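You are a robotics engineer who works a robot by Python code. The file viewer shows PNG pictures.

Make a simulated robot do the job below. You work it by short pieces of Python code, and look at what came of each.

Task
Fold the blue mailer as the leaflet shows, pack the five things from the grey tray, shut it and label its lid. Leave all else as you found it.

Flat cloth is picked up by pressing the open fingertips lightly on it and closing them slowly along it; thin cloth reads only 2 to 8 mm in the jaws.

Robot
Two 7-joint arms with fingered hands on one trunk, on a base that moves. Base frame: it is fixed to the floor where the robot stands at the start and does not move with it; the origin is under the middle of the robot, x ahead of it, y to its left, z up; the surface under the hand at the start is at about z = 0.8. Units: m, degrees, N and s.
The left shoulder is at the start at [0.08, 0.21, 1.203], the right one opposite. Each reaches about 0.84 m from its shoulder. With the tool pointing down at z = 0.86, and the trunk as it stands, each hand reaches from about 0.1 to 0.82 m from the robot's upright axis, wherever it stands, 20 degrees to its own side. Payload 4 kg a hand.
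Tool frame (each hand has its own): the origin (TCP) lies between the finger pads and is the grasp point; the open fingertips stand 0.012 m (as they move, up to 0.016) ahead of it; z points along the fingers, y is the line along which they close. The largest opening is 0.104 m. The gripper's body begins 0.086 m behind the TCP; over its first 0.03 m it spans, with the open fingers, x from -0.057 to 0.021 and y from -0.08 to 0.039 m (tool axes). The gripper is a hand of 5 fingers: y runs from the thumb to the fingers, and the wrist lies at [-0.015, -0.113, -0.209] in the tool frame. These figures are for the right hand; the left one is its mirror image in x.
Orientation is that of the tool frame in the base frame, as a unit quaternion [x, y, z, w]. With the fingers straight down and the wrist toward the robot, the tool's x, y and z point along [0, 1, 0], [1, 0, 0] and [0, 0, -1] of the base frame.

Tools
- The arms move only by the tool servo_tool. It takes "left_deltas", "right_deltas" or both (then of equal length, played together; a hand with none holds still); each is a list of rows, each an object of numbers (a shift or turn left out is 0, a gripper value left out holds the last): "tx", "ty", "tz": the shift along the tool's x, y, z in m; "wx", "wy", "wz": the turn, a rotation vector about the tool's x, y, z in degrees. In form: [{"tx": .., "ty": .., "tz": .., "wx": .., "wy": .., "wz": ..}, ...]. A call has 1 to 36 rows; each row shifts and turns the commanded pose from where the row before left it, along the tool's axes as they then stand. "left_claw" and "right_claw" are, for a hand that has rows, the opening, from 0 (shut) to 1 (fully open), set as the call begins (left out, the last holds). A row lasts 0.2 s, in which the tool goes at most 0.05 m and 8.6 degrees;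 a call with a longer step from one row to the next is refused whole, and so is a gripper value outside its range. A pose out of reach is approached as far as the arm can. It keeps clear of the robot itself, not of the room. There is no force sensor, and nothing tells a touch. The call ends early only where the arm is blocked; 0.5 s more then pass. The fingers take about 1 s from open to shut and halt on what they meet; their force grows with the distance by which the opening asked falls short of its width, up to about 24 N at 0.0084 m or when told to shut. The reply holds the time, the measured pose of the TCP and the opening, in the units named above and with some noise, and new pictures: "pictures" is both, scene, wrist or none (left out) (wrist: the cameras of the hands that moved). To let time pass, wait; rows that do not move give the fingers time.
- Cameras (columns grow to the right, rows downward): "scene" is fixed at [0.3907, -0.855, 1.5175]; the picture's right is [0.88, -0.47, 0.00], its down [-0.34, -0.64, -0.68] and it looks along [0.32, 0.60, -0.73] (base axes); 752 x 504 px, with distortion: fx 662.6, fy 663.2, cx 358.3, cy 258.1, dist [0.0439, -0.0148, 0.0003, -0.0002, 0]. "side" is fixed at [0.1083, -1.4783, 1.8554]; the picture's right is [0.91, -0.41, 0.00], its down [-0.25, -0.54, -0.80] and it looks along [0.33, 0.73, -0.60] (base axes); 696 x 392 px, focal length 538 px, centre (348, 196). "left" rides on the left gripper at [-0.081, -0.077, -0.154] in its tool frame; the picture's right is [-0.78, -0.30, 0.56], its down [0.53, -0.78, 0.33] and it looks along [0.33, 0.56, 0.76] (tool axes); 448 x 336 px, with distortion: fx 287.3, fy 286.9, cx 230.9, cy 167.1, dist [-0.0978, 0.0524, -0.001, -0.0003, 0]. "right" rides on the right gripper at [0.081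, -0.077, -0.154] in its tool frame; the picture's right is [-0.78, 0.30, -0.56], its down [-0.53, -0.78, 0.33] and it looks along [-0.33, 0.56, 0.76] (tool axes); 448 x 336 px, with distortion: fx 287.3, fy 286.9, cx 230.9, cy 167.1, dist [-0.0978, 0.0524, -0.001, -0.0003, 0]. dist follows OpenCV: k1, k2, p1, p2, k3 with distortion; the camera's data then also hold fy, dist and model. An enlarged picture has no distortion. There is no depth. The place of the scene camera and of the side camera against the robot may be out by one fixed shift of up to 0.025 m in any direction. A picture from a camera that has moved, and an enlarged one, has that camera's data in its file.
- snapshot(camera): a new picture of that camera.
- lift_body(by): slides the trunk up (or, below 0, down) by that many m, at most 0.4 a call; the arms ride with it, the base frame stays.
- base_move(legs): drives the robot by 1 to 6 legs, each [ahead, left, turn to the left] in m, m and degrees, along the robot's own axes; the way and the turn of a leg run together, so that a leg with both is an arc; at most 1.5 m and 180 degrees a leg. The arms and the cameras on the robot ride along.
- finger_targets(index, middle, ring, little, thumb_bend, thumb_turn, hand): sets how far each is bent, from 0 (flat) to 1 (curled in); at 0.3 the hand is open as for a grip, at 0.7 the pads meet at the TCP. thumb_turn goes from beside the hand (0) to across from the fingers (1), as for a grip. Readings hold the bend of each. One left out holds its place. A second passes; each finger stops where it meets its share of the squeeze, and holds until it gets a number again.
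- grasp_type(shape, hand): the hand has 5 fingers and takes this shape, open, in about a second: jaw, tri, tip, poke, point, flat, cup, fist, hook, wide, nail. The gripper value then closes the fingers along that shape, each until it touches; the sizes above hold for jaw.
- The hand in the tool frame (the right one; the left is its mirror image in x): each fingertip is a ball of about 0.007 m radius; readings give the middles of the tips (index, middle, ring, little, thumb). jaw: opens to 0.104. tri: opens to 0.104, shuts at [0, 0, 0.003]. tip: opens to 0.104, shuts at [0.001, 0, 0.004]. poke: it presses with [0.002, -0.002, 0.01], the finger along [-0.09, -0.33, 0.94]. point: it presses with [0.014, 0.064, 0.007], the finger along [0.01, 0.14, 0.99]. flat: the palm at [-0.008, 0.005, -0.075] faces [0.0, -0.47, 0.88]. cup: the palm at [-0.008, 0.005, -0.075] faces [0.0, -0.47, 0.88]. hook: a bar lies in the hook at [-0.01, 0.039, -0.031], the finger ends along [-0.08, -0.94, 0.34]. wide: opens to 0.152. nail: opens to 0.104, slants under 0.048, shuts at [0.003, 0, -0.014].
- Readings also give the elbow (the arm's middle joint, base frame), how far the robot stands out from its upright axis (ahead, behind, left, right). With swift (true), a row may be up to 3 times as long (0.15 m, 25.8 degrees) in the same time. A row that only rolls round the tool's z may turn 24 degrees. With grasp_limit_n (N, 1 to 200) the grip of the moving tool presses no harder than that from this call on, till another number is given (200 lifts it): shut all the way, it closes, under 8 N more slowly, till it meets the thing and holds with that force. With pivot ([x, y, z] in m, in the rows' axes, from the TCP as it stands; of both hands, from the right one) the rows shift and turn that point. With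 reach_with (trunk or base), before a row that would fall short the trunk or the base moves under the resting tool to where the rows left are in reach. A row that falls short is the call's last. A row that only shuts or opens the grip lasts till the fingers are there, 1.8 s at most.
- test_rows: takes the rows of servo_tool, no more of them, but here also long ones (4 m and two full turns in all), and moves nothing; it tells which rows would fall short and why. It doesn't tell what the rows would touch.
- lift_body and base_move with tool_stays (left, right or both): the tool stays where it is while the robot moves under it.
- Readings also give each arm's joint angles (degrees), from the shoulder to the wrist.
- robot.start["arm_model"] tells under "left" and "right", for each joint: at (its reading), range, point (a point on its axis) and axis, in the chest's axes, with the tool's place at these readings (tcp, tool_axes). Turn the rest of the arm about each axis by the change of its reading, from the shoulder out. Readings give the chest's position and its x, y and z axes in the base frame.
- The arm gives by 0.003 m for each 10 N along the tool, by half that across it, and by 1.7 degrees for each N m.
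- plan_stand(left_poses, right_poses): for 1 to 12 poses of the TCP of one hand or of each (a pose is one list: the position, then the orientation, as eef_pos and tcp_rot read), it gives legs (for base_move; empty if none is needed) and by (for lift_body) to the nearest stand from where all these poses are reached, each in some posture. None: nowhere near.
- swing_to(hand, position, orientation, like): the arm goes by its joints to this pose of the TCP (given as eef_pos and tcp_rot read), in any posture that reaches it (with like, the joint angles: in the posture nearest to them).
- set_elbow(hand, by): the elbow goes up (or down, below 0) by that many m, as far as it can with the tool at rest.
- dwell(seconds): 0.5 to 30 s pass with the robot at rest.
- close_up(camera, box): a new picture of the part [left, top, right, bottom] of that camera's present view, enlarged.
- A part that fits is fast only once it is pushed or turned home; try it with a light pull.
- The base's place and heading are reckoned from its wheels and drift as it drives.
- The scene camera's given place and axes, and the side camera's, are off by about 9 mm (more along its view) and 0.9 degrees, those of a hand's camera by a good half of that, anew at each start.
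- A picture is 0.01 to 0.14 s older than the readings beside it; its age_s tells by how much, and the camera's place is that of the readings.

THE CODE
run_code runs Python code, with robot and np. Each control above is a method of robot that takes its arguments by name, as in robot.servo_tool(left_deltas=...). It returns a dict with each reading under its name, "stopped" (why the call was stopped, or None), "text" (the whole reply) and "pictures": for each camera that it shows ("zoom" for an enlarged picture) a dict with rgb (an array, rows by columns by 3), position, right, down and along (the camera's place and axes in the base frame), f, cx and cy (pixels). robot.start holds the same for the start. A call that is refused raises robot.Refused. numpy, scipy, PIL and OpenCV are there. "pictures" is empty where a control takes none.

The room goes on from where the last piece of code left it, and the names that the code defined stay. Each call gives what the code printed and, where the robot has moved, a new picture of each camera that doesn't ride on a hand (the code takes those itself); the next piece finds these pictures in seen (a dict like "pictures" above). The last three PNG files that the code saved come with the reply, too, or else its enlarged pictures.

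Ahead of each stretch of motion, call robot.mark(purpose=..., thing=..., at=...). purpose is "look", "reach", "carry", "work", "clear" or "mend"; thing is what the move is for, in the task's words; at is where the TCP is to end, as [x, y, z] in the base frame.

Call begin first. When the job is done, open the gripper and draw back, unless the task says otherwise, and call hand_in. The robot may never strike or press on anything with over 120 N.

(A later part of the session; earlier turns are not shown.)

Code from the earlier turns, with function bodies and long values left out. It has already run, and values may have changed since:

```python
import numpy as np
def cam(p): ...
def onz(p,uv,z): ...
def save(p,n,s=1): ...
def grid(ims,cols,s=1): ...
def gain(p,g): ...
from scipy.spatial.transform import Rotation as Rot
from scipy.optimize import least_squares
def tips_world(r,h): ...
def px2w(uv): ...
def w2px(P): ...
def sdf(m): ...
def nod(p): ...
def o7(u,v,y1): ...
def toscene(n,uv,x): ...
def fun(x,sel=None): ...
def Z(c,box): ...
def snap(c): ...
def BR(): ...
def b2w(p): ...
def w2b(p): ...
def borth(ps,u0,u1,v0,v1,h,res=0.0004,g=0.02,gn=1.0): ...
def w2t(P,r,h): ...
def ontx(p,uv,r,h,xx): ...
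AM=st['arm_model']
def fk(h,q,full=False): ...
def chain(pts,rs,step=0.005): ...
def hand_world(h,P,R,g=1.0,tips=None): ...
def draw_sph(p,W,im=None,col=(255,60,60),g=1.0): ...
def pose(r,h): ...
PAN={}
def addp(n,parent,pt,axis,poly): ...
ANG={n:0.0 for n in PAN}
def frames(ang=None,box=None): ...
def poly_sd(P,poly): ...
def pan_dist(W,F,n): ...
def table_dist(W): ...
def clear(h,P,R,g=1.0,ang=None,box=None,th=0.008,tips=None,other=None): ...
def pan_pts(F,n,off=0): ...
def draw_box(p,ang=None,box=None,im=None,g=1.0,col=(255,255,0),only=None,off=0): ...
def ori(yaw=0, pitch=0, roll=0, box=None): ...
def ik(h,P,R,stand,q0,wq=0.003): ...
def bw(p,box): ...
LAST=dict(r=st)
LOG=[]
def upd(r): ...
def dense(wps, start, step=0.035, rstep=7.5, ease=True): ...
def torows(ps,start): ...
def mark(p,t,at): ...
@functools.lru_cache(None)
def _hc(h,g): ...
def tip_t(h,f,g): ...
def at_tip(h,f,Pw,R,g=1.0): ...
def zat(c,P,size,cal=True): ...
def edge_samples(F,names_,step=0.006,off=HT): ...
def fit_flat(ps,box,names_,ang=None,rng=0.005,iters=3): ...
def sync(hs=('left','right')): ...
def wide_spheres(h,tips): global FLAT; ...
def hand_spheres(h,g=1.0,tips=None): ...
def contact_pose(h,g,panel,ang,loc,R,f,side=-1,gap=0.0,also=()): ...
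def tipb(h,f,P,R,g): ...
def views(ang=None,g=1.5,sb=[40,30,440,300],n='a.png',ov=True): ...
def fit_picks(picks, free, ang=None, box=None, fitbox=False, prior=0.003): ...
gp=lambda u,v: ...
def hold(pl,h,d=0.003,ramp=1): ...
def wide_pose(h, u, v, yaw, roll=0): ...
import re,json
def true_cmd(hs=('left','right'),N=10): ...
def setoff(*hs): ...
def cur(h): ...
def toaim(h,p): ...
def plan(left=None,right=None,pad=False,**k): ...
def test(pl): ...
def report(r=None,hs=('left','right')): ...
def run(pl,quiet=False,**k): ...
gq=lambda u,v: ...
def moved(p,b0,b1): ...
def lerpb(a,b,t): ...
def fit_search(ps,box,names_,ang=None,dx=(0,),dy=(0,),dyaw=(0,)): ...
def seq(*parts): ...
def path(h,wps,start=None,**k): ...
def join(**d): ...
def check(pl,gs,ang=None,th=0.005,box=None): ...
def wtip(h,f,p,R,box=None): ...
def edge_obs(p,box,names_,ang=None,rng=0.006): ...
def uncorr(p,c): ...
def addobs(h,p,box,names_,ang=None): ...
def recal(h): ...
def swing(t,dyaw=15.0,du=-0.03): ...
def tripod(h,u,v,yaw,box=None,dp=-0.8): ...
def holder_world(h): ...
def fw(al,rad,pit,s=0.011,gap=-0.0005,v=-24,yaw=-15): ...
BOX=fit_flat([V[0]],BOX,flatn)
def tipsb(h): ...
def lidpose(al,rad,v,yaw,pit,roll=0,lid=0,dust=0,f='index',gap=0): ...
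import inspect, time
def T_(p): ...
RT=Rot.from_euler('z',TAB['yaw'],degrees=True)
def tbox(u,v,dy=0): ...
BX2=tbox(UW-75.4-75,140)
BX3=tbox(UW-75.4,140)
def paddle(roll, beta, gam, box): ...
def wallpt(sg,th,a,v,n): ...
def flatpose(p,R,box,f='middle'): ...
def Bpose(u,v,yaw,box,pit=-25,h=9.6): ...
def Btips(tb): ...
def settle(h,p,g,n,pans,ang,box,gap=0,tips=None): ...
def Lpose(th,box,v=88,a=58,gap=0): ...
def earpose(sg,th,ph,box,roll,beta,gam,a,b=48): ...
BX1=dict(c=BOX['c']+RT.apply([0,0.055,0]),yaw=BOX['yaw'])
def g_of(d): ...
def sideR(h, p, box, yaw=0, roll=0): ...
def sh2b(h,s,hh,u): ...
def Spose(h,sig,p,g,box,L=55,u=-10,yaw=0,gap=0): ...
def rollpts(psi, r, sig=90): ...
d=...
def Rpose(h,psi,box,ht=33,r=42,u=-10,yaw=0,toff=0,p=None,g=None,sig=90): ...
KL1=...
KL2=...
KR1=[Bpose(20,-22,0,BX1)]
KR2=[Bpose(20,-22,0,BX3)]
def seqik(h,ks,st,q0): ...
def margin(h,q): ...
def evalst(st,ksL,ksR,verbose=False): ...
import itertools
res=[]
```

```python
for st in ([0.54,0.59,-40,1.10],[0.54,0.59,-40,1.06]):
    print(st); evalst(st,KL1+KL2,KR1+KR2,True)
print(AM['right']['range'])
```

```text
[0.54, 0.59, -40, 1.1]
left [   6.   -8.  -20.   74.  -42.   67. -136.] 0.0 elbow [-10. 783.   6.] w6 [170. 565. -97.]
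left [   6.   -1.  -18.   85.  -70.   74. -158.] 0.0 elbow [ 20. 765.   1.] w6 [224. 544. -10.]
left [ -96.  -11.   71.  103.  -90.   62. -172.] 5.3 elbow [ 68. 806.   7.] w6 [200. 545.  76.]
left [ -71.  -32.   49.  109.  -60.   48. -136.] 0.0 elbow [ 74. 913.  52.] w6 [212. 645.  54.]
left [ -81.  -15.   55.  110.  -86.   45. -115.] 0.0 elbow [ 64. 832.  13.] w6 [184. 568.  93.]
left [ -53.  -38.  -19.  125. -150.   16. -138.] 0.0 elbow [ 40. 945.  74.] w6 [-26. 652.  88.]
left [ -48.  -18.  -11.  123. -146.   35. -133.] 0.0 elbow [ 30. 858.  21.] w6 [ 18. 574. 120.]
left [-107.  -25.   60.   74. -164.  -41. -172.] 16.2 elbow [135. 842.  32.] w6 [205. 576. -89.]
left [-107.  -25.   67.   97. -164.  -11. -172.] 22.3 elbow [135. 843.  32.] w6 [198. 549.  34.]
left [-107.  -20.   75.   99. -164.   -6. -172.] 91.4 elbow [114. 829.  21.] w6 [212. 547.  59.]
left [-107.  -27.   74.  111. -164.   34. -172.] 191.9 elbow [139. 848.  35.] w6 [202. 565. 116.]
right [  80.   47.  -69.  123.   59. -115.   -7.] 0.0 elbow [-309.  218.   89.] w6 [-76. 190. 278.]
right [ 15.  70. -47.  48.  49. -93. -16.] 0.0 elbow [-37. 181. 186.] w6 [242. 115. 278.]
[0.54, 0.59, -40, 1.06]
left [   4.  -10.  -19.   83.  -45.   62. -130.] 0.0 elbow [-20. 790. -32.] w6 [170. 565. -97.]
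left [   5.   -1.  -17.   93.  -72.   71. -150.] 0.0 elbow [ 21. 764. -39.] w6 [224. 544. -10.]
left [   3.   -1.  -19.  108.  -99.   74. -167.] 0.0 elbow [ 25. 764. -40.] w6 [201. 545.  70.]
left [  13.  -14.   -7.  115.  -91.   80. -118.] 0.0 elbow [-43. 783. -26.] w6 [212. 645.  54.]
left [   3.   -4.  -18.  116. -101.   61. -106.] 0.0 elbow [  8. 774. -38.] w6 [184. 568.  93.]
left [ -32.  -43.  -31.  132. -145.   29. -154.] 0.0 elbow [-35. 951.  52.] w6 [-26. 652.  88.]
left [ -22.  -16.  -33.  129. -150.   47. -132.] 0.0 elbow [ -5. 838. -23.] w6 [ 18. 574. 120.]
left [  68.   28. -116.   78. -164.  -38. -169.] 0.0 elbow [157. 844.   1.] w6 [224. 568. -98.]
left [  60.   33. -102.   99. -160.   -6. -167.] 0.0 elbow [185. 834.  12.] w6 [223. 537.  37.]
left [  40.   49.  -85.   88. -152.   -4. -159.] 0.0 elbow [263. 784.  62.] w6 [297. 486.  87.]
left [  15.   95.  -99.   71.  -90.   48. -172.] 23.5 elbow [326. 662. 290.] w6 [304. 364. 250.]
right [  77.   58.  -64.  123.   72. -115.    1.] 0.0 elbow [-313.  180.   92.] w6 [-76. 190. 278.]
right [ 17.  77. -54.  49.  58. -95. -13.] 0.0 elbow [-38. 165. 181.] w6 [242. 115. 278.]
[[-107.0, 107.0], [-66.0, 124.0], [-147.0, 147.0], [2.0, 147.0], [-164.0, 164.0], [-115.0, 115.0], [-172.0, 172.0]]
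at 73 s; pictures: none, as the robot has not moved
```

```python
def evalst(st,ksL,ksR,verbose=False,qL=[0,-10,-20,80,130,-60,45],qR=[30,30,-30,100,40,-100,0]):
    m=1e9;err=0
    for h,ks,q0 in(('left',ksL,qL),('right',ksR,qR)):
        for q,e,pts in seqik(h,ks,st,q0):
            mg=margin(h,q); mg[3]=min(mg[3],q[3]-15); m=min(m,mg.min()); err=max(err,e)
            if verbose: print(h,np.round(q),round(e,1),'elbow',T_(pts[3]).round(),'w6',T_(pts[5]).round())
    return round(m),round(float(err),1)
for st in ([0.52,0.58,-38,1.08],[0.42,0.58,-30,1.08]):
    print(st); evalst(st,KL1+KL2,KR1+KR2,True)
for yb in (0,-20):
  for pit in (-25,-15):
    print('B yaw',yb,pit)
    for st in ([0.52,0.58,-38,1.08],[0.42,0.58,-30,1.08]): evalst(st,[],[Bpose(20,-22,yb,BX1,pit)],True)
```

```text
[0.52, 0.58, -38, 1.08]
left [  3.  -7. -16.  77. 135. -66.  50.] 0.0 elbow [-30. 774. -15.] w6 [170. 565. -97.]
left [  5.   1. -15.  87. 109. -76.  27.] 0.0 elbow [  7. 752. -20.] w6 [224. 544.  -9.]
left [  3.   0. -17. 103.  83. -78.   9.] 0.0 elbow [  5. 755. -20.] w6 [201. 545.  70.]
left [ 13. -11.  -5. 109.  91. -84.  59.] 0.0 elbow [-54. 769. -11.] w6 [212. 645.  54.]
left [  4.  -4. -16. 111.  83. -64.  69.] 0.0 elbow [-14. 765. -18.] w6 [184. 568.  94.]
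left [-31. -45. -23. 130.  54. -34.  10.] 0.0 elbow [-74. 949.  82.] w6 [-26. 652.  88.]
left [-23. -20. -27. 127.  42. -48.  35.] 0.0 elbow [-43. 844.   4.] w6 [ 18. 574. 120.]
left [  -1.   -0.   -5.   71.  126.  -53. -128.] 0.0 elbow [  1. 754. -20.] w6 [224. 568. -98.]
left [ -4.   3.  -8.  94.  92. -36. -87.] 0.0 elbow [ 15. 746. -20.] w6 [223. 536.  37.]
left [ -3.  22.  -9.  82.  85. -37. -75.] 0.0 elbow [ 95. 688.  -5.] w6 [297. 486.  87.]
left [ -2.  61. -31.  60.  43. -82. -23.] 0.0 elbow [228. 603. 119.] w6 [334. 356. 254.]
right [  77.   52.  -67.  125.   65. -115.    2.] 0.0 elbow [-312.  179.   90.] w6 [-77. 189. 278.]
right [ 16.  74. -51.  48.  54. -94. -12.] 0.0 elbow [-40. 164. 187.] w6 [242. 115. 278.]
[0.42, 0.58, -30, 1.08]
left [  3.  13. -17.  58. 136. -72.  56.] 0.0 elbow [-58. 744. -17.] w6 [170. 565. -97.]
left [  6.  22. -21.  64. 117. -82.  26.] 0.0 elbow [-10. 732.  -4.] w6 [224. 543.  -9.]
left [ 10.  21. -26.  82.  94. -82.   5.] 0.0 elbow [-14. 741.  -6.] w6 [200. 545.  70.]
left [ 21.  12. -19.  88.  96. -86.  60.] 0.0 elbow [-57. 760. -17.] w6 [212. 645.  54.]
left [ 11.  17. -23.  91.  94. -70.  67.] 0.0 elbow [-33. 747. -12.] w6 [184. 567.  94.]
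left [ -8. -30. -13. 127.  68. -73.   6.] 0.0 elbow [-243.  853.   31.] w6 [-26. 652.  88.]
left [-11.  -6. -19. 118.  63. -69.  26.] 0.0 elbow [-139.  791.  -16.] w6 [ 18. 573. 120.]
left [ -13.   22.   14.   47.  114.  -65. -123.] 0.0 elbow [-32. 695.  -5.] w6 [223. 567. -98.]
left [-15.  23.   8.  72.  92. -50. -91.] 0.0 elbow [-31. 692.  -4.] w6 [222. 536.  37.]
left [-12.  42.   7.  52.  90. -50. -90.] 0.0 elbow [ 43. 642.  45.] w6 [297. 486.  87.]
left [-15.  83. -27.   9.  52. -68. -50.] 0.0 elbow [127. 572. 228.] w6 [334. 355. 254.]
right [  67.   52.  -63.  117.   60. -115.    9.] 0.0 elbow [-308.  146.   90.] w6 [-77. 189. 278.]
right [  8.  84. -47.  18.  51. -84. -20.] 0.0 elbow [-42. 204. 234.] w6 [242. 115. 278.]
B yaw 0 -25
right [  77.   52.  -67.  125.   65. -115.    2.] 0.0 elbow [-312.  179.   90.] w6 [-77. 189. 278.]
right [  67.   52.  -63.  117.   60. -115.    9.] 0.0 elbow [-308.  146.   90.] w6 [-77. 189. 278.]
B yaw 0 -15
right [  86.   34.  -63.  129.   55. -115.  -15.] 0.0 elbow [-308.  258.   28.] w6 [-121.  192.  253.]
right [  70.   34.  -55.  124.   45. -115.   -7.] 0.0 elbow [-313.  223.   24.] w6 [-121.  192.  253.]
B yaw -20 -25
right [  74.   54.  -71.  130.   62. -115.   30.] 0.0 elbow [-302.  167.   99.] w6 [-68. 230. 278.]
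right [  63.   55.  -68.  121.   58. -115.   38.] 0.0 elbow [-294.  135.  102.] w6 [-69. 229. 278.]
B yaw -20 -15
right [ -92.  -41.  101.  138.   49. -109.   18.] 0.0 elbow [-332.  234.   52.] w6 [-109.  247.  253.]
right [  68.   36.  -66.  130.   37. -115.   23.] 0.0 elbow [-310.  209.   33.] w6 [-109.  247.  253.]
at 73 s; pictures: none, as the robot has not moved
```

```python
BX1=tbox(38,200)
KL1=[Lpose(0,BX1),Lpose(60,BX1,70),Lpose(110,BX1,70),earpose(1,30,0,BX1,40,0,-10,55),earpose(1,30,140,BX1,40,0,-10,55),earpose(-1,57,-15,BX1,100,10,-10,50),earpose(-1,57,140,BX1,100,10,-10,50)]
KR1=[Bpose(20,-22,0,BX1,-22)]; KR2=[Bpose(20,-22,0,BX3,-22)]
def ikm(h,P,R,stand,q0):
    bx,by,bh,cz=stand; Rb=Rot.from_euler('z',bh,degrees=True)
    Pc=Rb.inv().apply(np.array(P)-[bx,by,cz])+[-0.003,0,0.003]; Rc=(Rb.inv()*R).as_matrix()
    rg=np.array(AM[h]['range']); mid=rg.mean(1); hw=(rg[:,1]-rg[:,0])/2; q0=np.clip(q0,rg[:,0]+1,rg[:,1]-1)
    def f(q):
        p,r=fk(h,q); return np.r_[(p-Pc)*1000,Rot.from_matrix(r@Rc.T).as_rotvec()*200,((q-mid)/hw)**5*0.5,(q-q0)*0.002]
    o=least_squares(f,q0,bounds=(rg[:,0],rg[:,1]),max_nfev=40)
    p,r,pts,ax=fk(h,o.x,True); return o.x,np.linalg.norm(o.fun[:6]),Rb.apply(pts)+[bx,by,cz]
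def seqik(h,ks,st,q0):
    out=[];q=np.array(q0,float)
    for P,R in ks:
        q,e,pts=ikm(h,P,R,st,q); out.append((q,e,pts))
    return out
t0=time.time()
for bx,by,bh,cz in itertools.product((0.46,0.52,0.58),(0.55,0.60),(-30,-42),(1.12,1.17)):
    st=[bx,by,bh,cz]; print(st,evalst(st,KL1,[]),evalst(st,[],KR1),evalst(st,KL2,[],qL=[0,0,-5,70,120,-50,-120]),evalst(st,[],KR2))
    if time.time()-t0>50: break
```

```text
[0.46, 0.55, -30, 1.12] (24, 0.0) (9, 0.0) (25, 0.0) (25, 0.0)
[0.46, 0.55, -30, 1.17] (26, 0.0) (1, 0.0) (13, 0.0) (32, 0.0)
[0.46, 0.55, -42, 1.12] (15, 0.0) (10, 0.0) (35, 0.0) (13, 0.0)
[0.46, 0.55, -42, 1.17] (18, 0.0) (15, 0.0) (26, 0.0) (9, 0.0)
[0.46, 0.6, -30, 1.12] (23, 0.0) (7, 0.0) (2, 0.0) (23, 0.0)
[0.46, 0.6, -30, 1.17] (19, 0.0) (5, 0.0) (-6, 0.0) (19, 0.0)
[0.46, 0.6, -42, 1.12] (25, 0.0) (16, 0.0) (29, 0.0) (-12, 0.0)
[0.46, 0.6, -42, 1.17] (27, 0.0) (12, 0.0) (18, 0.0) (-13, 3.7)
[0.52, 0.55, -30, 1.12] (23, 0.0) (11, 0.1) (37, 0.0) (20, 0.0)
[0.52, 0.55, -30, 1.17] (20, 0.0) (4, 0.0) (27, 0.0) (25, 0.0)
[0.52, 0.55, -42, 1.12] (19, 0.0) (13, 0.0) (37, 0.0) (25, 0.0)
[0.52, 0.55, -42, 1.17] (19, 0.0) (6, 0.0) (31, 0.0) (30, 0.0)
[0.52, 0.6, -30, 1.12] (17, 0.0) (6, 0.0) (24, 0.0) (21, 0.0)
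[0.52, 0.6, -30, 1.17] (13, 0.0) (0, 0.0) (17, 0.0) (27, 0.0)
[0.52, 0.6, -42, 1.12] (25, 0.0) (7, 0.0) (33, 0.0) (25, 0.0)
[0.52, 0.6, -42, 1.17] (16, 0.0) (8, 0.0) (27, 0.0) (22, 0.0)
[0.58, 0.55, -30, 1.12] (23, 0.0) (12, 0.0) (32, 0.0) (12, 0.0)
[0.58, 0.55, -30, 1.17] (22, 0.0) (10, 0.0) (24, 0.0) (19, 0.0)
[0.58, 0.55, -42, 1.12] (18, 0.0) (6, 0.0) (35, 0.0) (17, 0.0)
[0.58, 0.55, -42, 1.17] (18, 0.0) (6, 0.0) (27, 0.0) (24, 0.0)
[0.58, 0.6, -30, 1.12] (15, 0.0) (11, 0.0) (24, 0.0) (13, 0.0)
[0.58, 0.6, -30, 1.17] (7, 0.0) (0, 20.9) (20, 0.0) (19, 0.0)
[0.58, 0.6, -42, 1.12] (23, 0.0) (9, 0.0) (30, 0.0) (21, 0.0)
[0.58, 0.6, -42, 1.17] (21, 0.0) (4, 0.0) (17, 0.0) (29, 0.0)
at 73 s; pictures: none, as the robot has not moved
```

```python
def fear(v,n,a=42,pit=-18,yaw=-5,f='index'):
    R=ori(yaw,pit,0); return at_tip('left',f,bw(wallpt(-1,57.5,a,v,n),BOX),R,'flat'),R
print(tipsb('left'))
Hh=holder_world('right')
for v,n,ph in ((60,-32,-12),(156,-30,-12),(158,-10,-2),(156,15,28),(146,38,58),(122,48,88),(95,42,122),(74,27,155)):
    p=fear(v,n); print(v,n,ph,clear('left',*p,'flat',{'earFL':ph},None,0.008,other=Hh))
wps=[fear(70,-34),fear(150,-34),(*fear(158,-8),0.02),(*fear(154,20),0.02),(*fear(140,42),0.02),(*fear(112,48),0.02),(*fear(90,40),0.015),(*fear(74,27),0.012)]
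pl=plan(left=wps); check({'left':pl['left'][:9]},dict(left='flat',right='wide')); test(pl)
sd=snap('side')
for uv in ((28/1.5,307/1.5),(0,445/1.5),(80/1.5,181/1.5),(408/1.5,115/1.5)): print(onz(sd,np.array(uv),0))
print('leg',onz(d,np.array([[575,354],[594,352]])/1.5,0))
```

```text
[[-144.  -30.   35.]
 [-126.  -12.   32.]
 [-127.   12.   34.]
 [-141.   41.   46.]
 [-193.  -42.   52.]]
60 -32 -12 ['TABLE:middle 7']
156 -30 -12 ['earFL:middle -3']
158 -10 -2 ['earFL:middle -8']
156 15 28 ['earFL:index -2']
146 38 58 ['earFL:index_nail -1']
122 48 88 ['earFL:index -0']
95 42 122 ['earFL:index -1']
74 27 155 ['earFL:index -0']
0 L [] R ['base:index -8', 'sideR:thumb -1', 'TABLE:middle -11']
4 L ['earFL:little_nail 5'] R ['base:index -8', 'sideR:thumb -1', 'TABLE:middle -11']
5 L ['earFL:ring_nail 3'] R ['base:index -8', 'sideR:thumb -1', 'TABLE:middle -11']
6 L ['earFL:middle -2'] R ['base:index -8', 'sideR:thumb -1', 'TABLE:middle -11']
7 L ['earFL:index -9'] R ['base:index -8', 'sideR:thumb -1', 'TABLE:middle -11']
8 L [] R ['base:index -8', 'sideR:thumb -1', 'TABLE:middle -11']
test: 16 rows; every row is in reach
[[-0.5877  1.4516  0.    ]]
[[-0.6425  0.7235  0.    ]]
[[-0.3981  2.4244  0.    ]]
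[[1.2238 2.4915 0.    ]]
Traceback (most recent call last):
  File "code70", line 11, in <module>
    print('leg',onz(d,np.array([[575,354],[594,352]])/1.5,0))
                ~~~^^^^^^^^^^^^^^^^^^^^^^^^^^^^^^^^^^^^^^^^^
  File "code2", line 19, in onz
    d=ray(p,uv); t=(z-p['position'][2])/d[:,2]
  File "code2", line 13, in ray
    K=np.array([[p['f'],0,p['cx']],[0,p.get('fy',p['f']),p['cy']],[0,0,1]])
                 ~^^^^^
IndexError: only integers, slices (`:`), ellipsis (`...`), numpy.newaxis (`None`) and integer or boolean arrays are valid indices
at 73 s; pictures: scene, side
```

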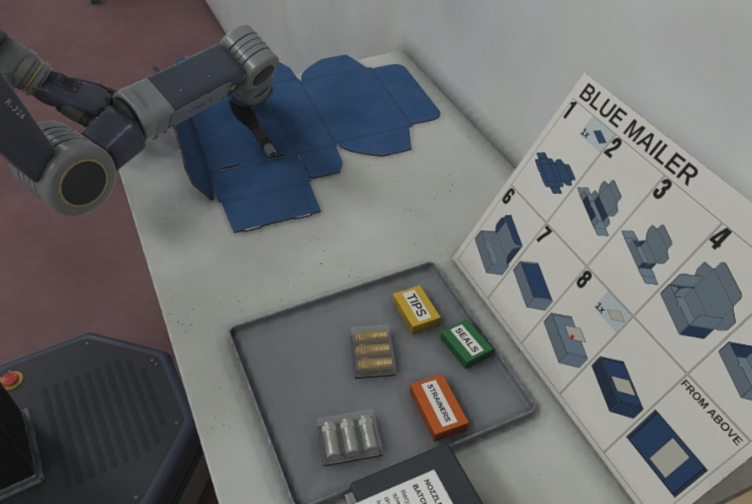

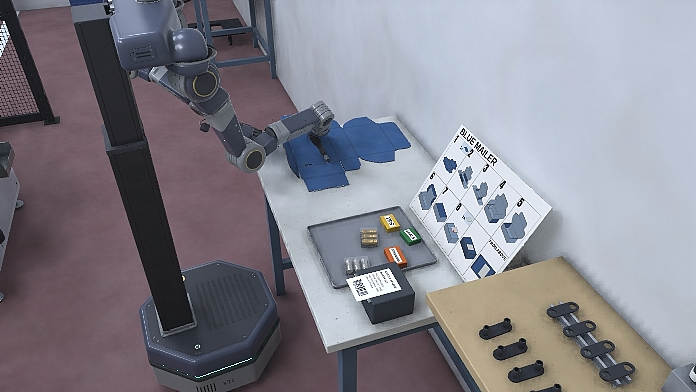

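```python
wps=[fear(80,-36,48),fear(152,-38,48),(*fear(158,-10,44),0.022),(*fear(154,20),0.022),(*fear(140,42),0.022),(*fear(112,48),0.022),(*fear(90,40),0.018),(*fear(74,27),0.014)]
pl=plan(left=wps); check({'left':pl['left'][:7]},dict(left='flat',right='wide'))
if test(pl):
    mark('work','left front ear of the blue mailer',wps[-1][0]); r=run(pl)
print(tipsb('left'))
v=views({'earFL':150},n='v1.png')
```

```text
0 L [] R ['base:index -8', 'sideR:thumb -1', 'TABLE:middle -11']
6 L ['earFL:middle -5'] R ['base:index -8', 'sideR:thumb -1', 'TABLE:middle -11']
test: 14 rows; every row is in reach
left P [0.5171 0.2271 0.8596] err [-2.  -0.4 -0.9] [-0.3 -0.1  0.4] off [-0.7 -0.9 -0.1] open 0.0001 bend [0.0, 0.0, 0.0, 0.0, 0.7, 0.0] q [-92. -41.  64. 120.  27. -80.  28.]
right P [0.6759 0.0786 0.7902] err [5.8 1.9 9.3] [ 0.4 -1.4  1. ] off [-1.8 -0.4 -1.4] open 0.1613 bend [0.0, 0.0, 0.0, 0.0, 0.07, 1.0] q [-19.  26.  -2.  63.  30. -70. -62.]
t 76.1 stopped None
[[ -68.   71.   56.]
 [ -62.   95.   45.]
 [ -67.  116.   52.]
 [ -81.  142.   72.]
 [-104.   47.   87.]]
at 76 s; pictures: scene, side, v1.png
```

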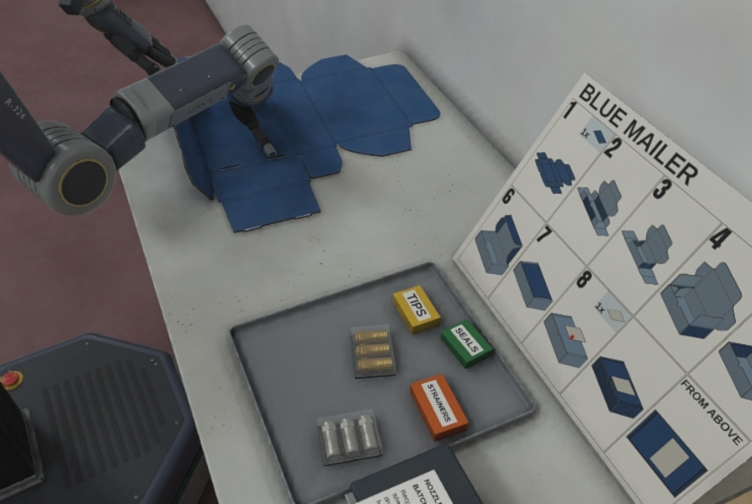

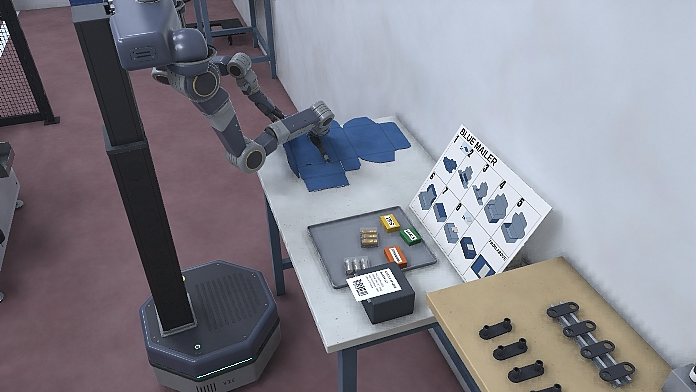

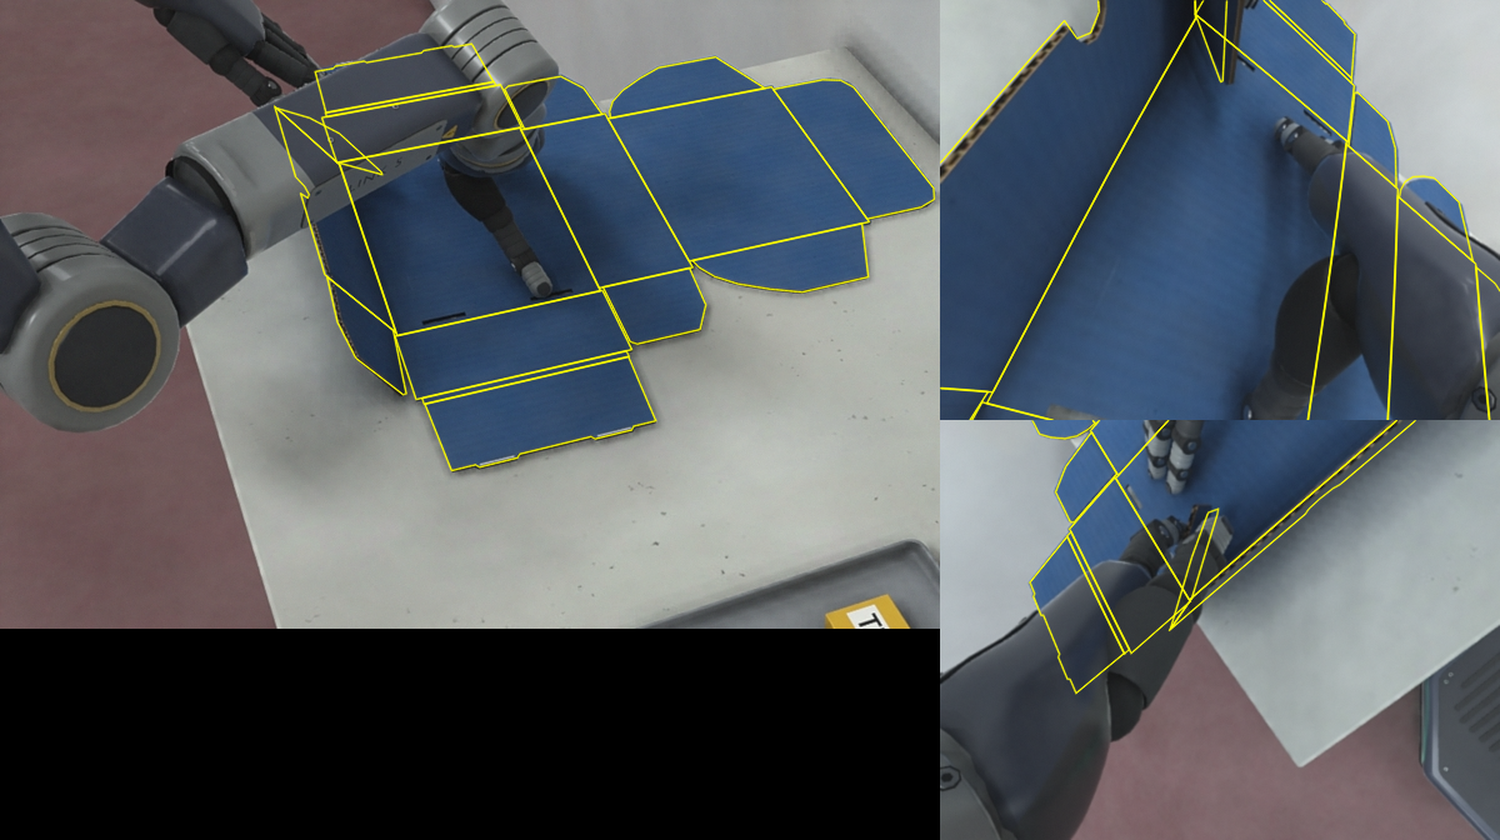

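```python
a_,b_=fit_picks([(v[1],gp(1232,84),'earFL',(-79,180),None)],['earFL'],{'earFL':145})
upd(robot.dwell(seconds=12))
P,R=cur('left'); up=BR().apply([-np.cos(np.radians(57)),0,np.sin(np.radians(57))])
wps=[(fear(92,38,60)[0],R,0.025),(fear(120,45,110)[0],R),(np.array([0.46,0.33,0.97]),ori(-5,-5,0))]
pl=plan(left=wps)
if test(pl):
    mark('clear','left front ear of the blue mailer',wps[-1][0]); r=run(pl)
v=views({'earFL':55},n='v2.png')
```

```text
{'earFL': 145.2} res [-1.6  1.7  1. ] 
test: 6 rows; every row is in reach
left P [0.4602 0.3311 0.9688] err [ 0.2  1.1 -1.2] [ 0.  -0.4  0.3] off [-0.7 -0.9 -0.1] open 0.0001 bend [0.0, 0.0, 0.0, 0.0, 0.7, 0.0] q [-46. -51.  72. 140.  56. -77.  -7.]
right P [0.6757 0.0786 0.7905] err [5.6 1.9 9.6] [ 0.4 -1.4  0.8] off [-1.8 -0.4 -1.4] open 0.1611 bend [0.0, 0.0, 0.0, 0.0, 0.07, 1.0] q [-19.  26.  -2.  64.  30. -70. -62.]
t 90.1 stopped None
at 90 s; pictures: scene, side, v2.png
```

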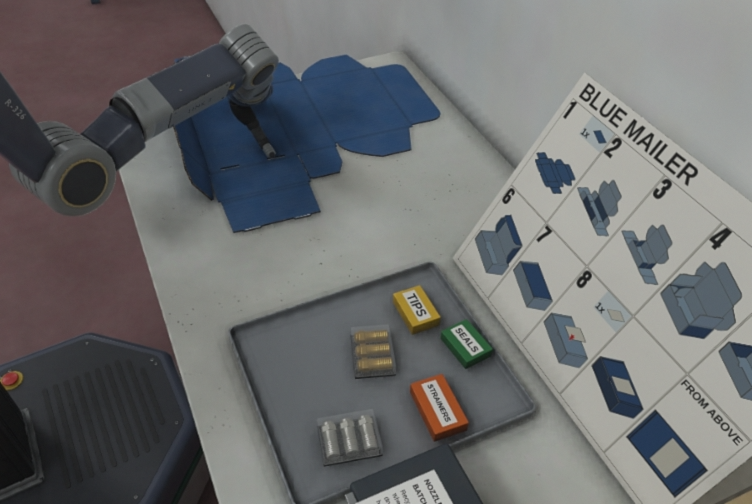

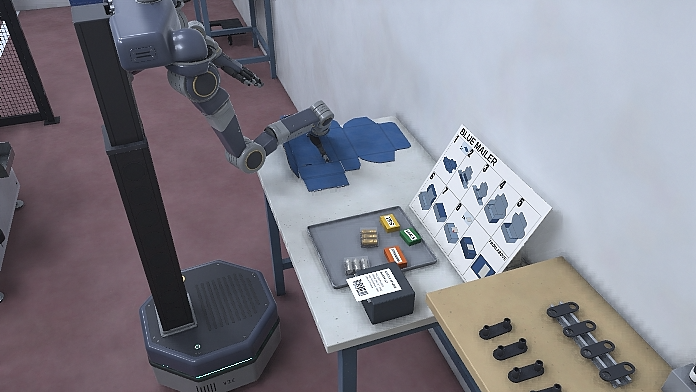

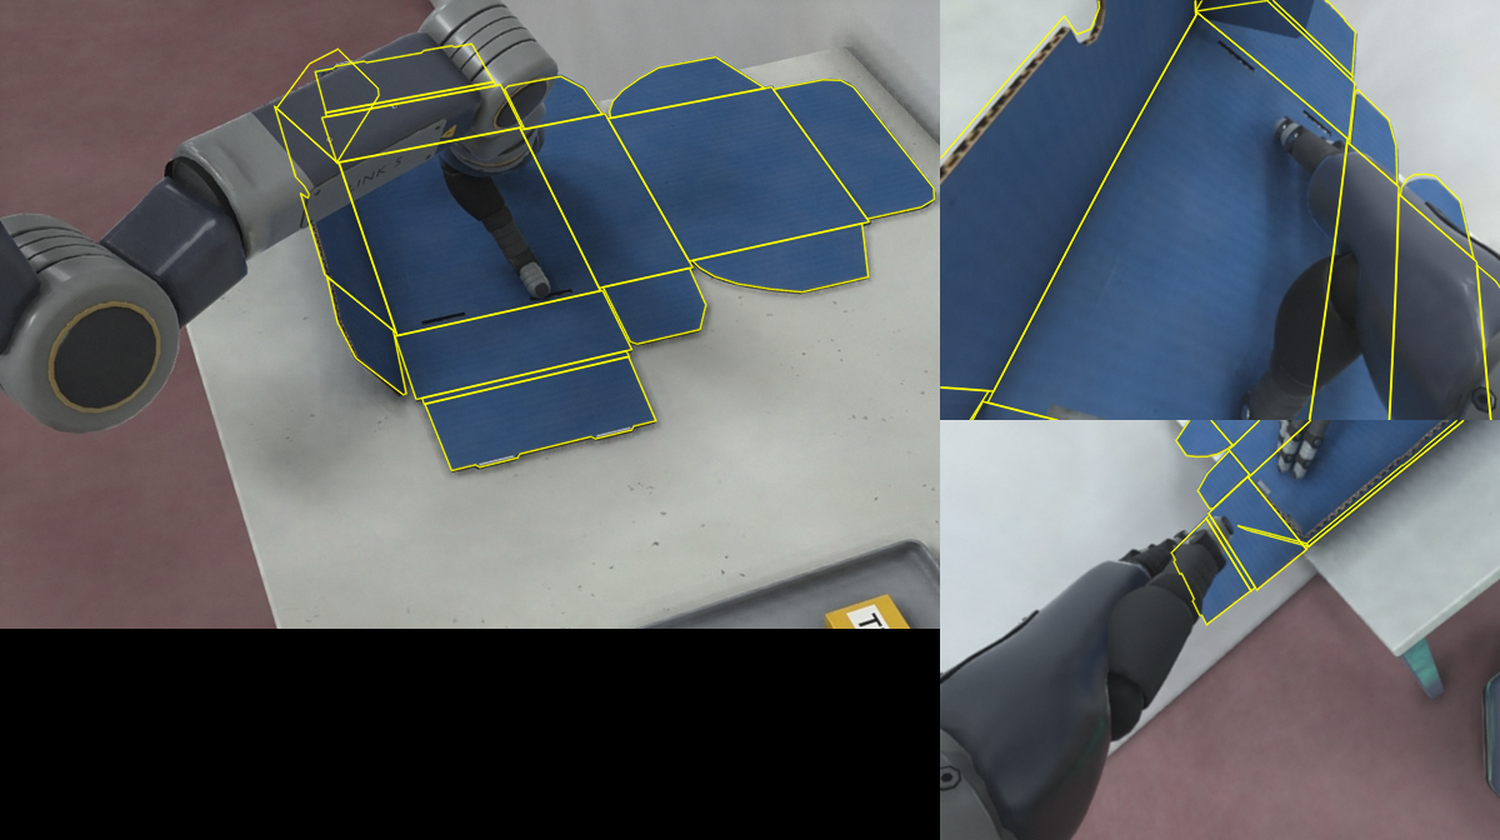

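```python
zl=Z('left',[220,20,380,140]); zr=Z('right',[160,0,340,90])
save(grid([draw_box(zl,{'earFL':88,'front':62},g=1.4,only=['base','front','earFL','sideL']),gain(zl,1.4)],2),'z0.png',1.6)
save(grid([draw_box(zr,{'earFL':88,'front':62},g=1.4,only=['base','front','earFL','sideL']),gain(zr,1.4)],2),'z1.png',1.6)
print(zl['rgb'].shape,zr['rgb'].shape)
```

```text
(333, 448, 3) (333, 448, 3)
at 90 s; pictures: z0.png, z1.png
```

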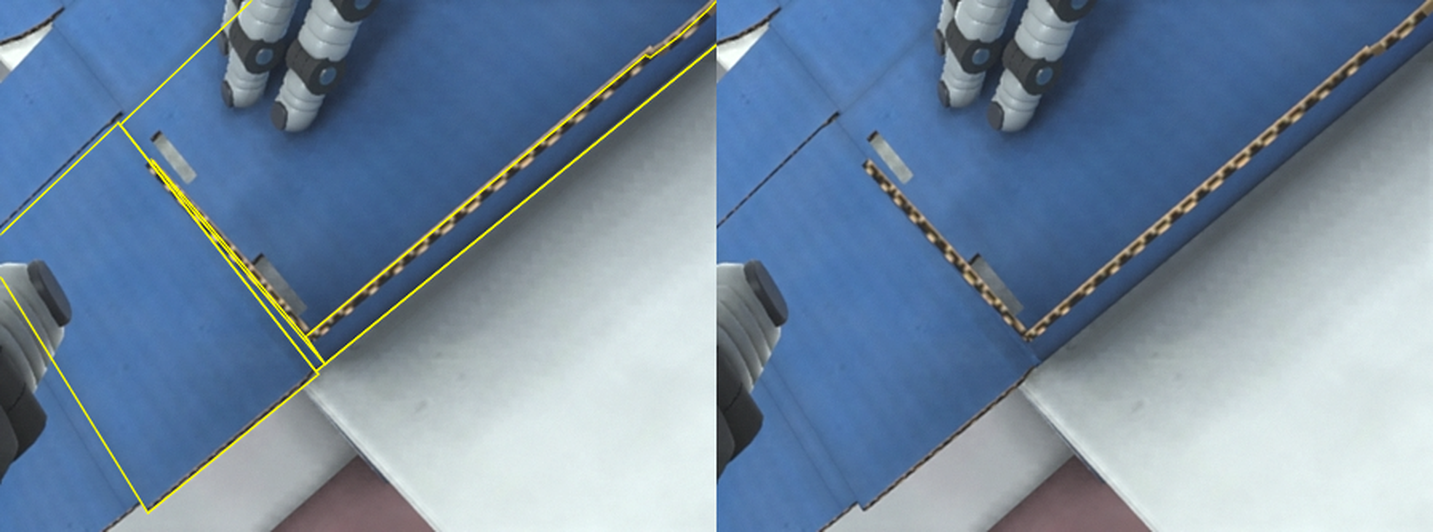

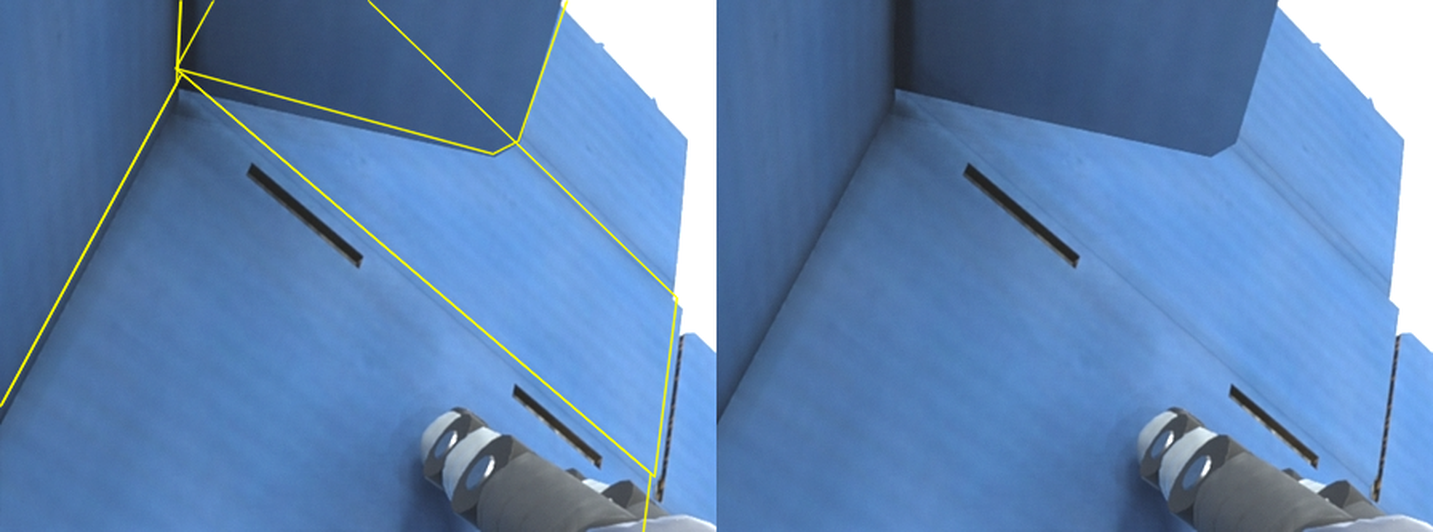

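```python
ANG['earFL']=88; ANG['front']=61.5
for l in LOG:
    print(l['t'],np.round(w2b(tips_world(l,'left')[1])*1000),np.round(w2b(tips_world(l,'right')[1])*1000),l['right_shape'])
```

```text
0.9 [-169.   21.  188.] [ -57. -425.  175.] jaw
4.4 [-268.   17.    9.] [ -15. -216.   10.] jaw
6.8 [-269.   17.    7.] [-89. -87.  10.] jaw
7.9 [-269.   17.    7.] [-89. -86.  11.] jaw
9.6 [-269.   17.    8.] [-100.  -59.   11.] jaw
11.6 [-269.   18.    7.] [-111.  -13.   33.] fingers
14.1 [-269.   18.    7.] [  -5. -188.    8.] fingers
15.6 [-269.   17.    7.] [ -31. -157.    8.] fingers
17.8 [-269.   17.    8.] [-74. -61.   7.] fingers
19.0 [-269.   17.    8.] [-93. -57.   8.] fingers
23.1 [-158.   18.   62.] [-92. -54.   8.] fingers
24.2 [-188.   21.   52.] [-108.  -53.    8.] fingers
25.9 [-196.   24.   12.] [-25. -52.   8.] fingers
27.9 [-195.   24.   10.] [ 18. -38.  21.] fingers
31.4 [-77.  19.  42.] [ 21. -41.   7.] fingers
33.1 [-145.    8.   49.] [ 19. -39.   9.] fingers
34.4 [-145.    9.   49.] [ 15. -42.  40.] fingers
39.2 [-144.    9.   48.] [ 15. -42.  40.] fingers
40.8 [-145.    9.   48.] [ 15. -42.  40.] fingers
43.0 [-207.  -30.   23.] [80. 68.  9.] fingers
45.1 [-208.  -30.   23.] [-32.  64.  11.] fingers
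49.5 [-120.  -14.   18.] [ 142. -243.   23.] fingers
51.4 [-24. -21.  32.] [ 142. -244.   23.] fingers
54.9 [-58. -23.  10.] [ 220. -167.    4.] fingers
58.5 [-185.  -30.   25.] [24. 72. 13.] fingers
61.6 [-101.  -29.   62.] [30. 75.  9.] fingers
63.5 [-49. -27.  49.] [31. 78.  7.] fingers
65.2 [-126.  -29.   65.] [30. 75.  8.] fingers
66.7 [-175.  -12.   29.] [31. 75.  8.] fingers
70.4 [-29. -26.  38.] [26. 74.  7.] fingers
72.8 [-126.  -12.   32.] [35. 74.  6.] fingers
76.1 [-62.  95.  45.] [35. 75.  7.] fingers
88.3 [-62.  95.  46.] [35. 75.  7.] fingers
90.1 [-133.  189.  180.] [35. 74.  7.] fingers
at 90 s; pictures: none, as the robot has not moved
```

```python
B0_=dict(BOX); p=moved(cur('right'),B0_,BX1)
pl=plan(right=[(p[0],p[1],0.012)])
if test(pl):
    mark('carry','blue mailer',p[0]); r=run(pl)
flatn=[n for n in PAN if n not in('front','earFL','earFR')]
v=views(n='v3.png',ov=False)
ps=[v[0],v[1],v[2],Z('side',[270,85,430,200])]
bb=fit_search(ps,BX1,flatn,dx=(-0.008,0,0.008),dy=(-0.016,-0.008,0,0.008),dyaw=(-3,-1.5,0,1.5)); print(bb,BX1)
```

```text
test: 5 rows; every row is in reach
left P [0.4604 0.3303 0.9703] err [0.4 0.3 0.3] [ 0.  -0.3  0.3] off [-0.7 -0.9 -0.1] open 0.0001 bend [0.0, 0.0, 0.0, 0.0, 0.7, 0.0] q [-46. -51.  72. 140.  56. -77.  -7.]
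right P [0.6929 0.1239 0.7883] err [4.1 1.5 7.4] [ 1.1 -1.1 -0.6] off [-1.8 -0.4 -1.4] open 0.1668 bend [0.0, 0.0, 0.0, 0.0, 0.02, 1.0] q [-23.  34.  -3.  52.  32. -66. -62.]
t 91.6 stopped None
fit n 248 med res mm 0.33 {'c': array([0.6798, 0.1363, 0.8   ]), 'yaw': np.float64(-4.3826708983051565)}

{'c': array([0.6798, 0.1363, 0.8   ]), 'yaw': np.float64(-4.3826708983051565)} {'c': array([0.6873, 0.1564, 0.8   ]), 'yaw': np.float64(-4.782155781299616)}
at 92 s; pictures: scene, side, v3.png
```

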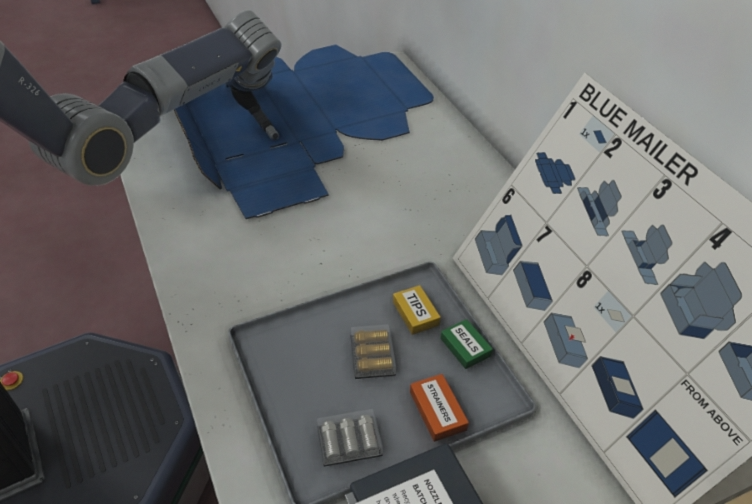

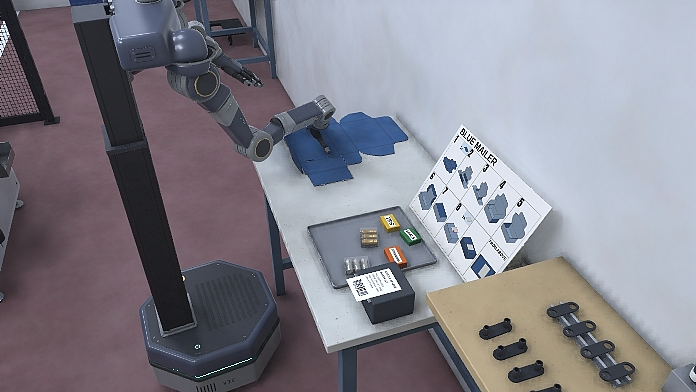

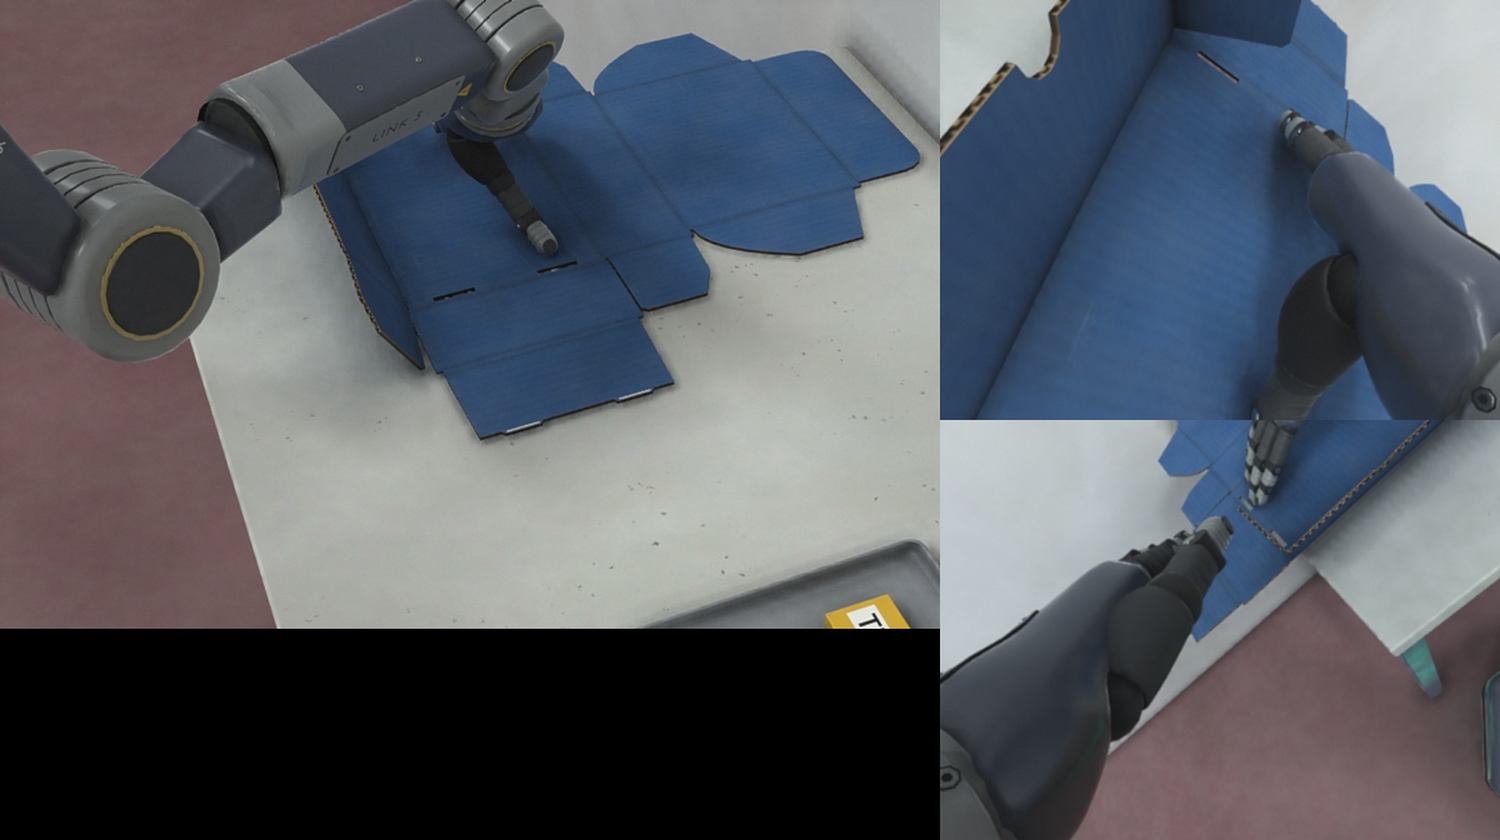

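```python
BOX.update(bb); print(T_(BOX['c']))
def stand():
    m=re.search(r'robot x, y, heading: \[(.*?)\]',LAST['r']['text']); x,y,hd=[float(a) for a in m.group(1).split(',')]
    m=re.search(r'chest position: \[(.*?)\]',LAST['r']['text']); return [x,y,hd,float(m.group(1).split(',')[2])]
def restand(p,s_from,s_to):
    Ra=Rot.from_euler('z',s_from[2],degrees=True);Rb=Rot.from_euler('z',s_to[2],degrees=True)
    return Rb.apply(Ra.inv().apply(p[0]-[s_from[0],s_from[1],s_from[3]]))+[s_to[0],s_to[1],s_to[3]],Rb*Ra.inv()*p[1]
ST1=[0.50,0.60,-42,1.125]; S_=stand(); print(S_)
pA=flatpose([150,215,-12],paddle(5,10,0,BOX),BOX); pB=Bpose(20,-22,0,BOX,-20,h=100)
evalst(ST1,[pA,Lpose(0,BOX,108),Lpose(125,BOX,70)],[pB,Bpose(20,-22,0,BOX,-20)],True)
qA=restand(pA,ST1,S_); qB=restand(pB,ST1,S_); print(qA[0],qB[0])
P,R=cur('right'); PL,RL=cur('left')
midA=(np.array([0.55,0.25,0.99]),restand((pA[0],paddle(95,5,0,BOX)),ST1,S_)[1]); midA=(midA[0],Rot.from_euler('z',25,degrees=True)*midA[1])
pl=plan(right=[(P+[0,0,0.045],R,0.025),(P+[-0.01,-0.03,0.11],R),qB],left=[midA,qA])
check(pl,dict(left='flat',right='wide'),th=0.015); test(pl)
```

```text
[ 32.2 179.3   0. ]
[0.1898, 0.0406, -0.0, 1.2621]
left [ 12. -16.   3.  82. 119. -82.  55.] 0.0 elbow [-87. 788.  41.] w6 [176. 683. -60.]
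left [ 31.  -5. -38.  66. 138. -70.  41.] 0.0 elbow [-39. 764.  28.] w6 [152. 566. -94.]
left [ 26.  -1. -42.  98.  75. -67.  -5.] 0.0 elbow [-11. 763.  25.] w6 [166. 528.  87.]
right [ 73.  73. -71. 111.  82. -97.  -3.] 0.0 elbow [-365.  150.  234.] w6 [-91. 154. 357.]
right [ 77.  64. -85. 110.  69. -86.  -8.] 0.0 elbow [-380.  177.  190.] w6 [-91. 154. 266.]
[0.5754 0.1448 0.9962] [ 0.5729 -0.245   1.0555]
0 L [] R ['base:middle 1', 'sideL:middle_nail 14', 'TABLE:middle 4']
test: 25 rows; every row is in reach
at 92 s; pictures: scene, side
```

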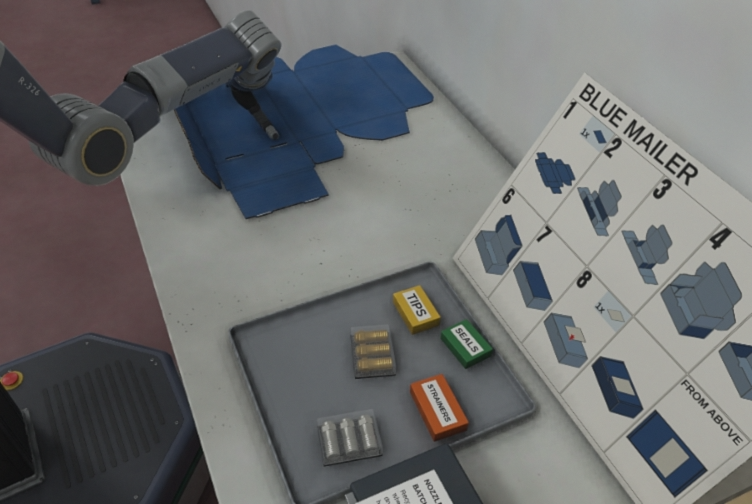

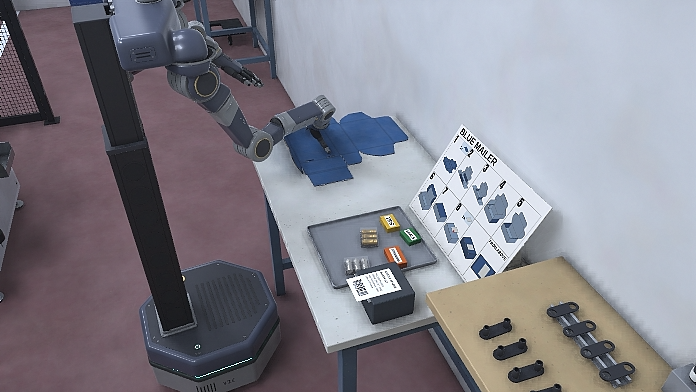

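```python
pA=flatpose([150,215,5],paddle(5,10,0,BOX),BOX); qA=restand(pA,ST1,S_)
pl=plan(right=[(P+[0,0,0.045],R,0.025),(P+[-0.01,-0.03,0.11],R),qB],left=[midA,qA])
if test(pl):
    mark('reach','back wall of the blue mailer',pA[0]); r=run(pl); setoff('left','right')
r=upd(robot.finger_targets(hand='right',index=0.0,middle=0.0,ring=0.0,little=0.0,thumb_bend=0.25,thumb_turn=0.97))
print(r['text'])
```

```text
test: 25 rows; every row is in reach
left P [0.5745 0.1446 1.0122] err [-0.9 -0.2 -1. ] [-0.1  0.1  0.3] off [-0.7 -0.9 -0.1] open 0.0001 bend [0.0, 0.0, 0.0, 0.0, 0.7, 0.0] q [-36. -22.  31.  85. 140. -68.  46.]
right P [ 0.575  -0.2438  1.0549] err [ 2.1  1.2 -0.6] [0.3 0.2 0.3] off [-1.8 -0.4 -1.4] open 0.161 bend [0.0, 0.0, 0.0, 0.0, 0.05, 1.0] q [  65.   60.  -58.  111.   70. -111.   -7.]
t 97.8 stopped None
t: 99.1
left_eef_pos: [0.5744, 0.1446, 1.0122]
left_tcp_rot: [0.048, -0.266, 0.907, -0.324]
left_opening: 0.0001
left_shape: flat
left_bend: [0.0, 0.0, 0.0, 0.0, 0.7, 0.0]
left_fingertips: [[-0.0116, 0.0947, -0.0235], [0.011, 0.106, -0.0193], [0.0315, 0.0975, -0.0238], [0.0557, 0.0759, -0.0374], [-0.0401, 0.057, -0.0466]]
left_joint angles: [-36.3, -22.1, 31.2, 85.3, 140.3, -67.8, 45.9]
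left_elbow: [0.1598, 0.3178, 0.9934]
right_eef_pos: [0.5749, -0.2439, 1.0548]
right_tcp_rot: [0.432, 0.885, -0.154, -0.079]
right_opening: 0.1498
right_shape: fingers
right_bend: [0.0, 0.0, 0.0, 0.0, 0.29, 0.95]
right_fingertips: [[0.0124, 0.0983, -0.0273], [-0.0112, 0.1067, -0.0187], [-0.0323, 0.0974, -0.024], [-0.053, 0.0758, -0.0365], [0.0056, -0.0648, -0.0004]]
right_joint angles: [65.3, 59.5, -57.6, 111.2, 70.3, -111.1, -7.4]
right_elbow: [0.3626, -0.408, 1.1022]
trunk travel left (down, up): [-0.638, 0.202]
robot x, y, heading: [0.1898, 0.0406, -0.0]
stands out: [0.494, 0.27, 0.331, 0.523]
chest position: [0.1929, 0.0402, 1.2626]
chest axes: [[1.0, 0.0002, -0.0015], [-0.0002, 1.0, 0.0005], [0.0015, -0.0005, 1.0]]
at 99 s; pictures: scene, side
```

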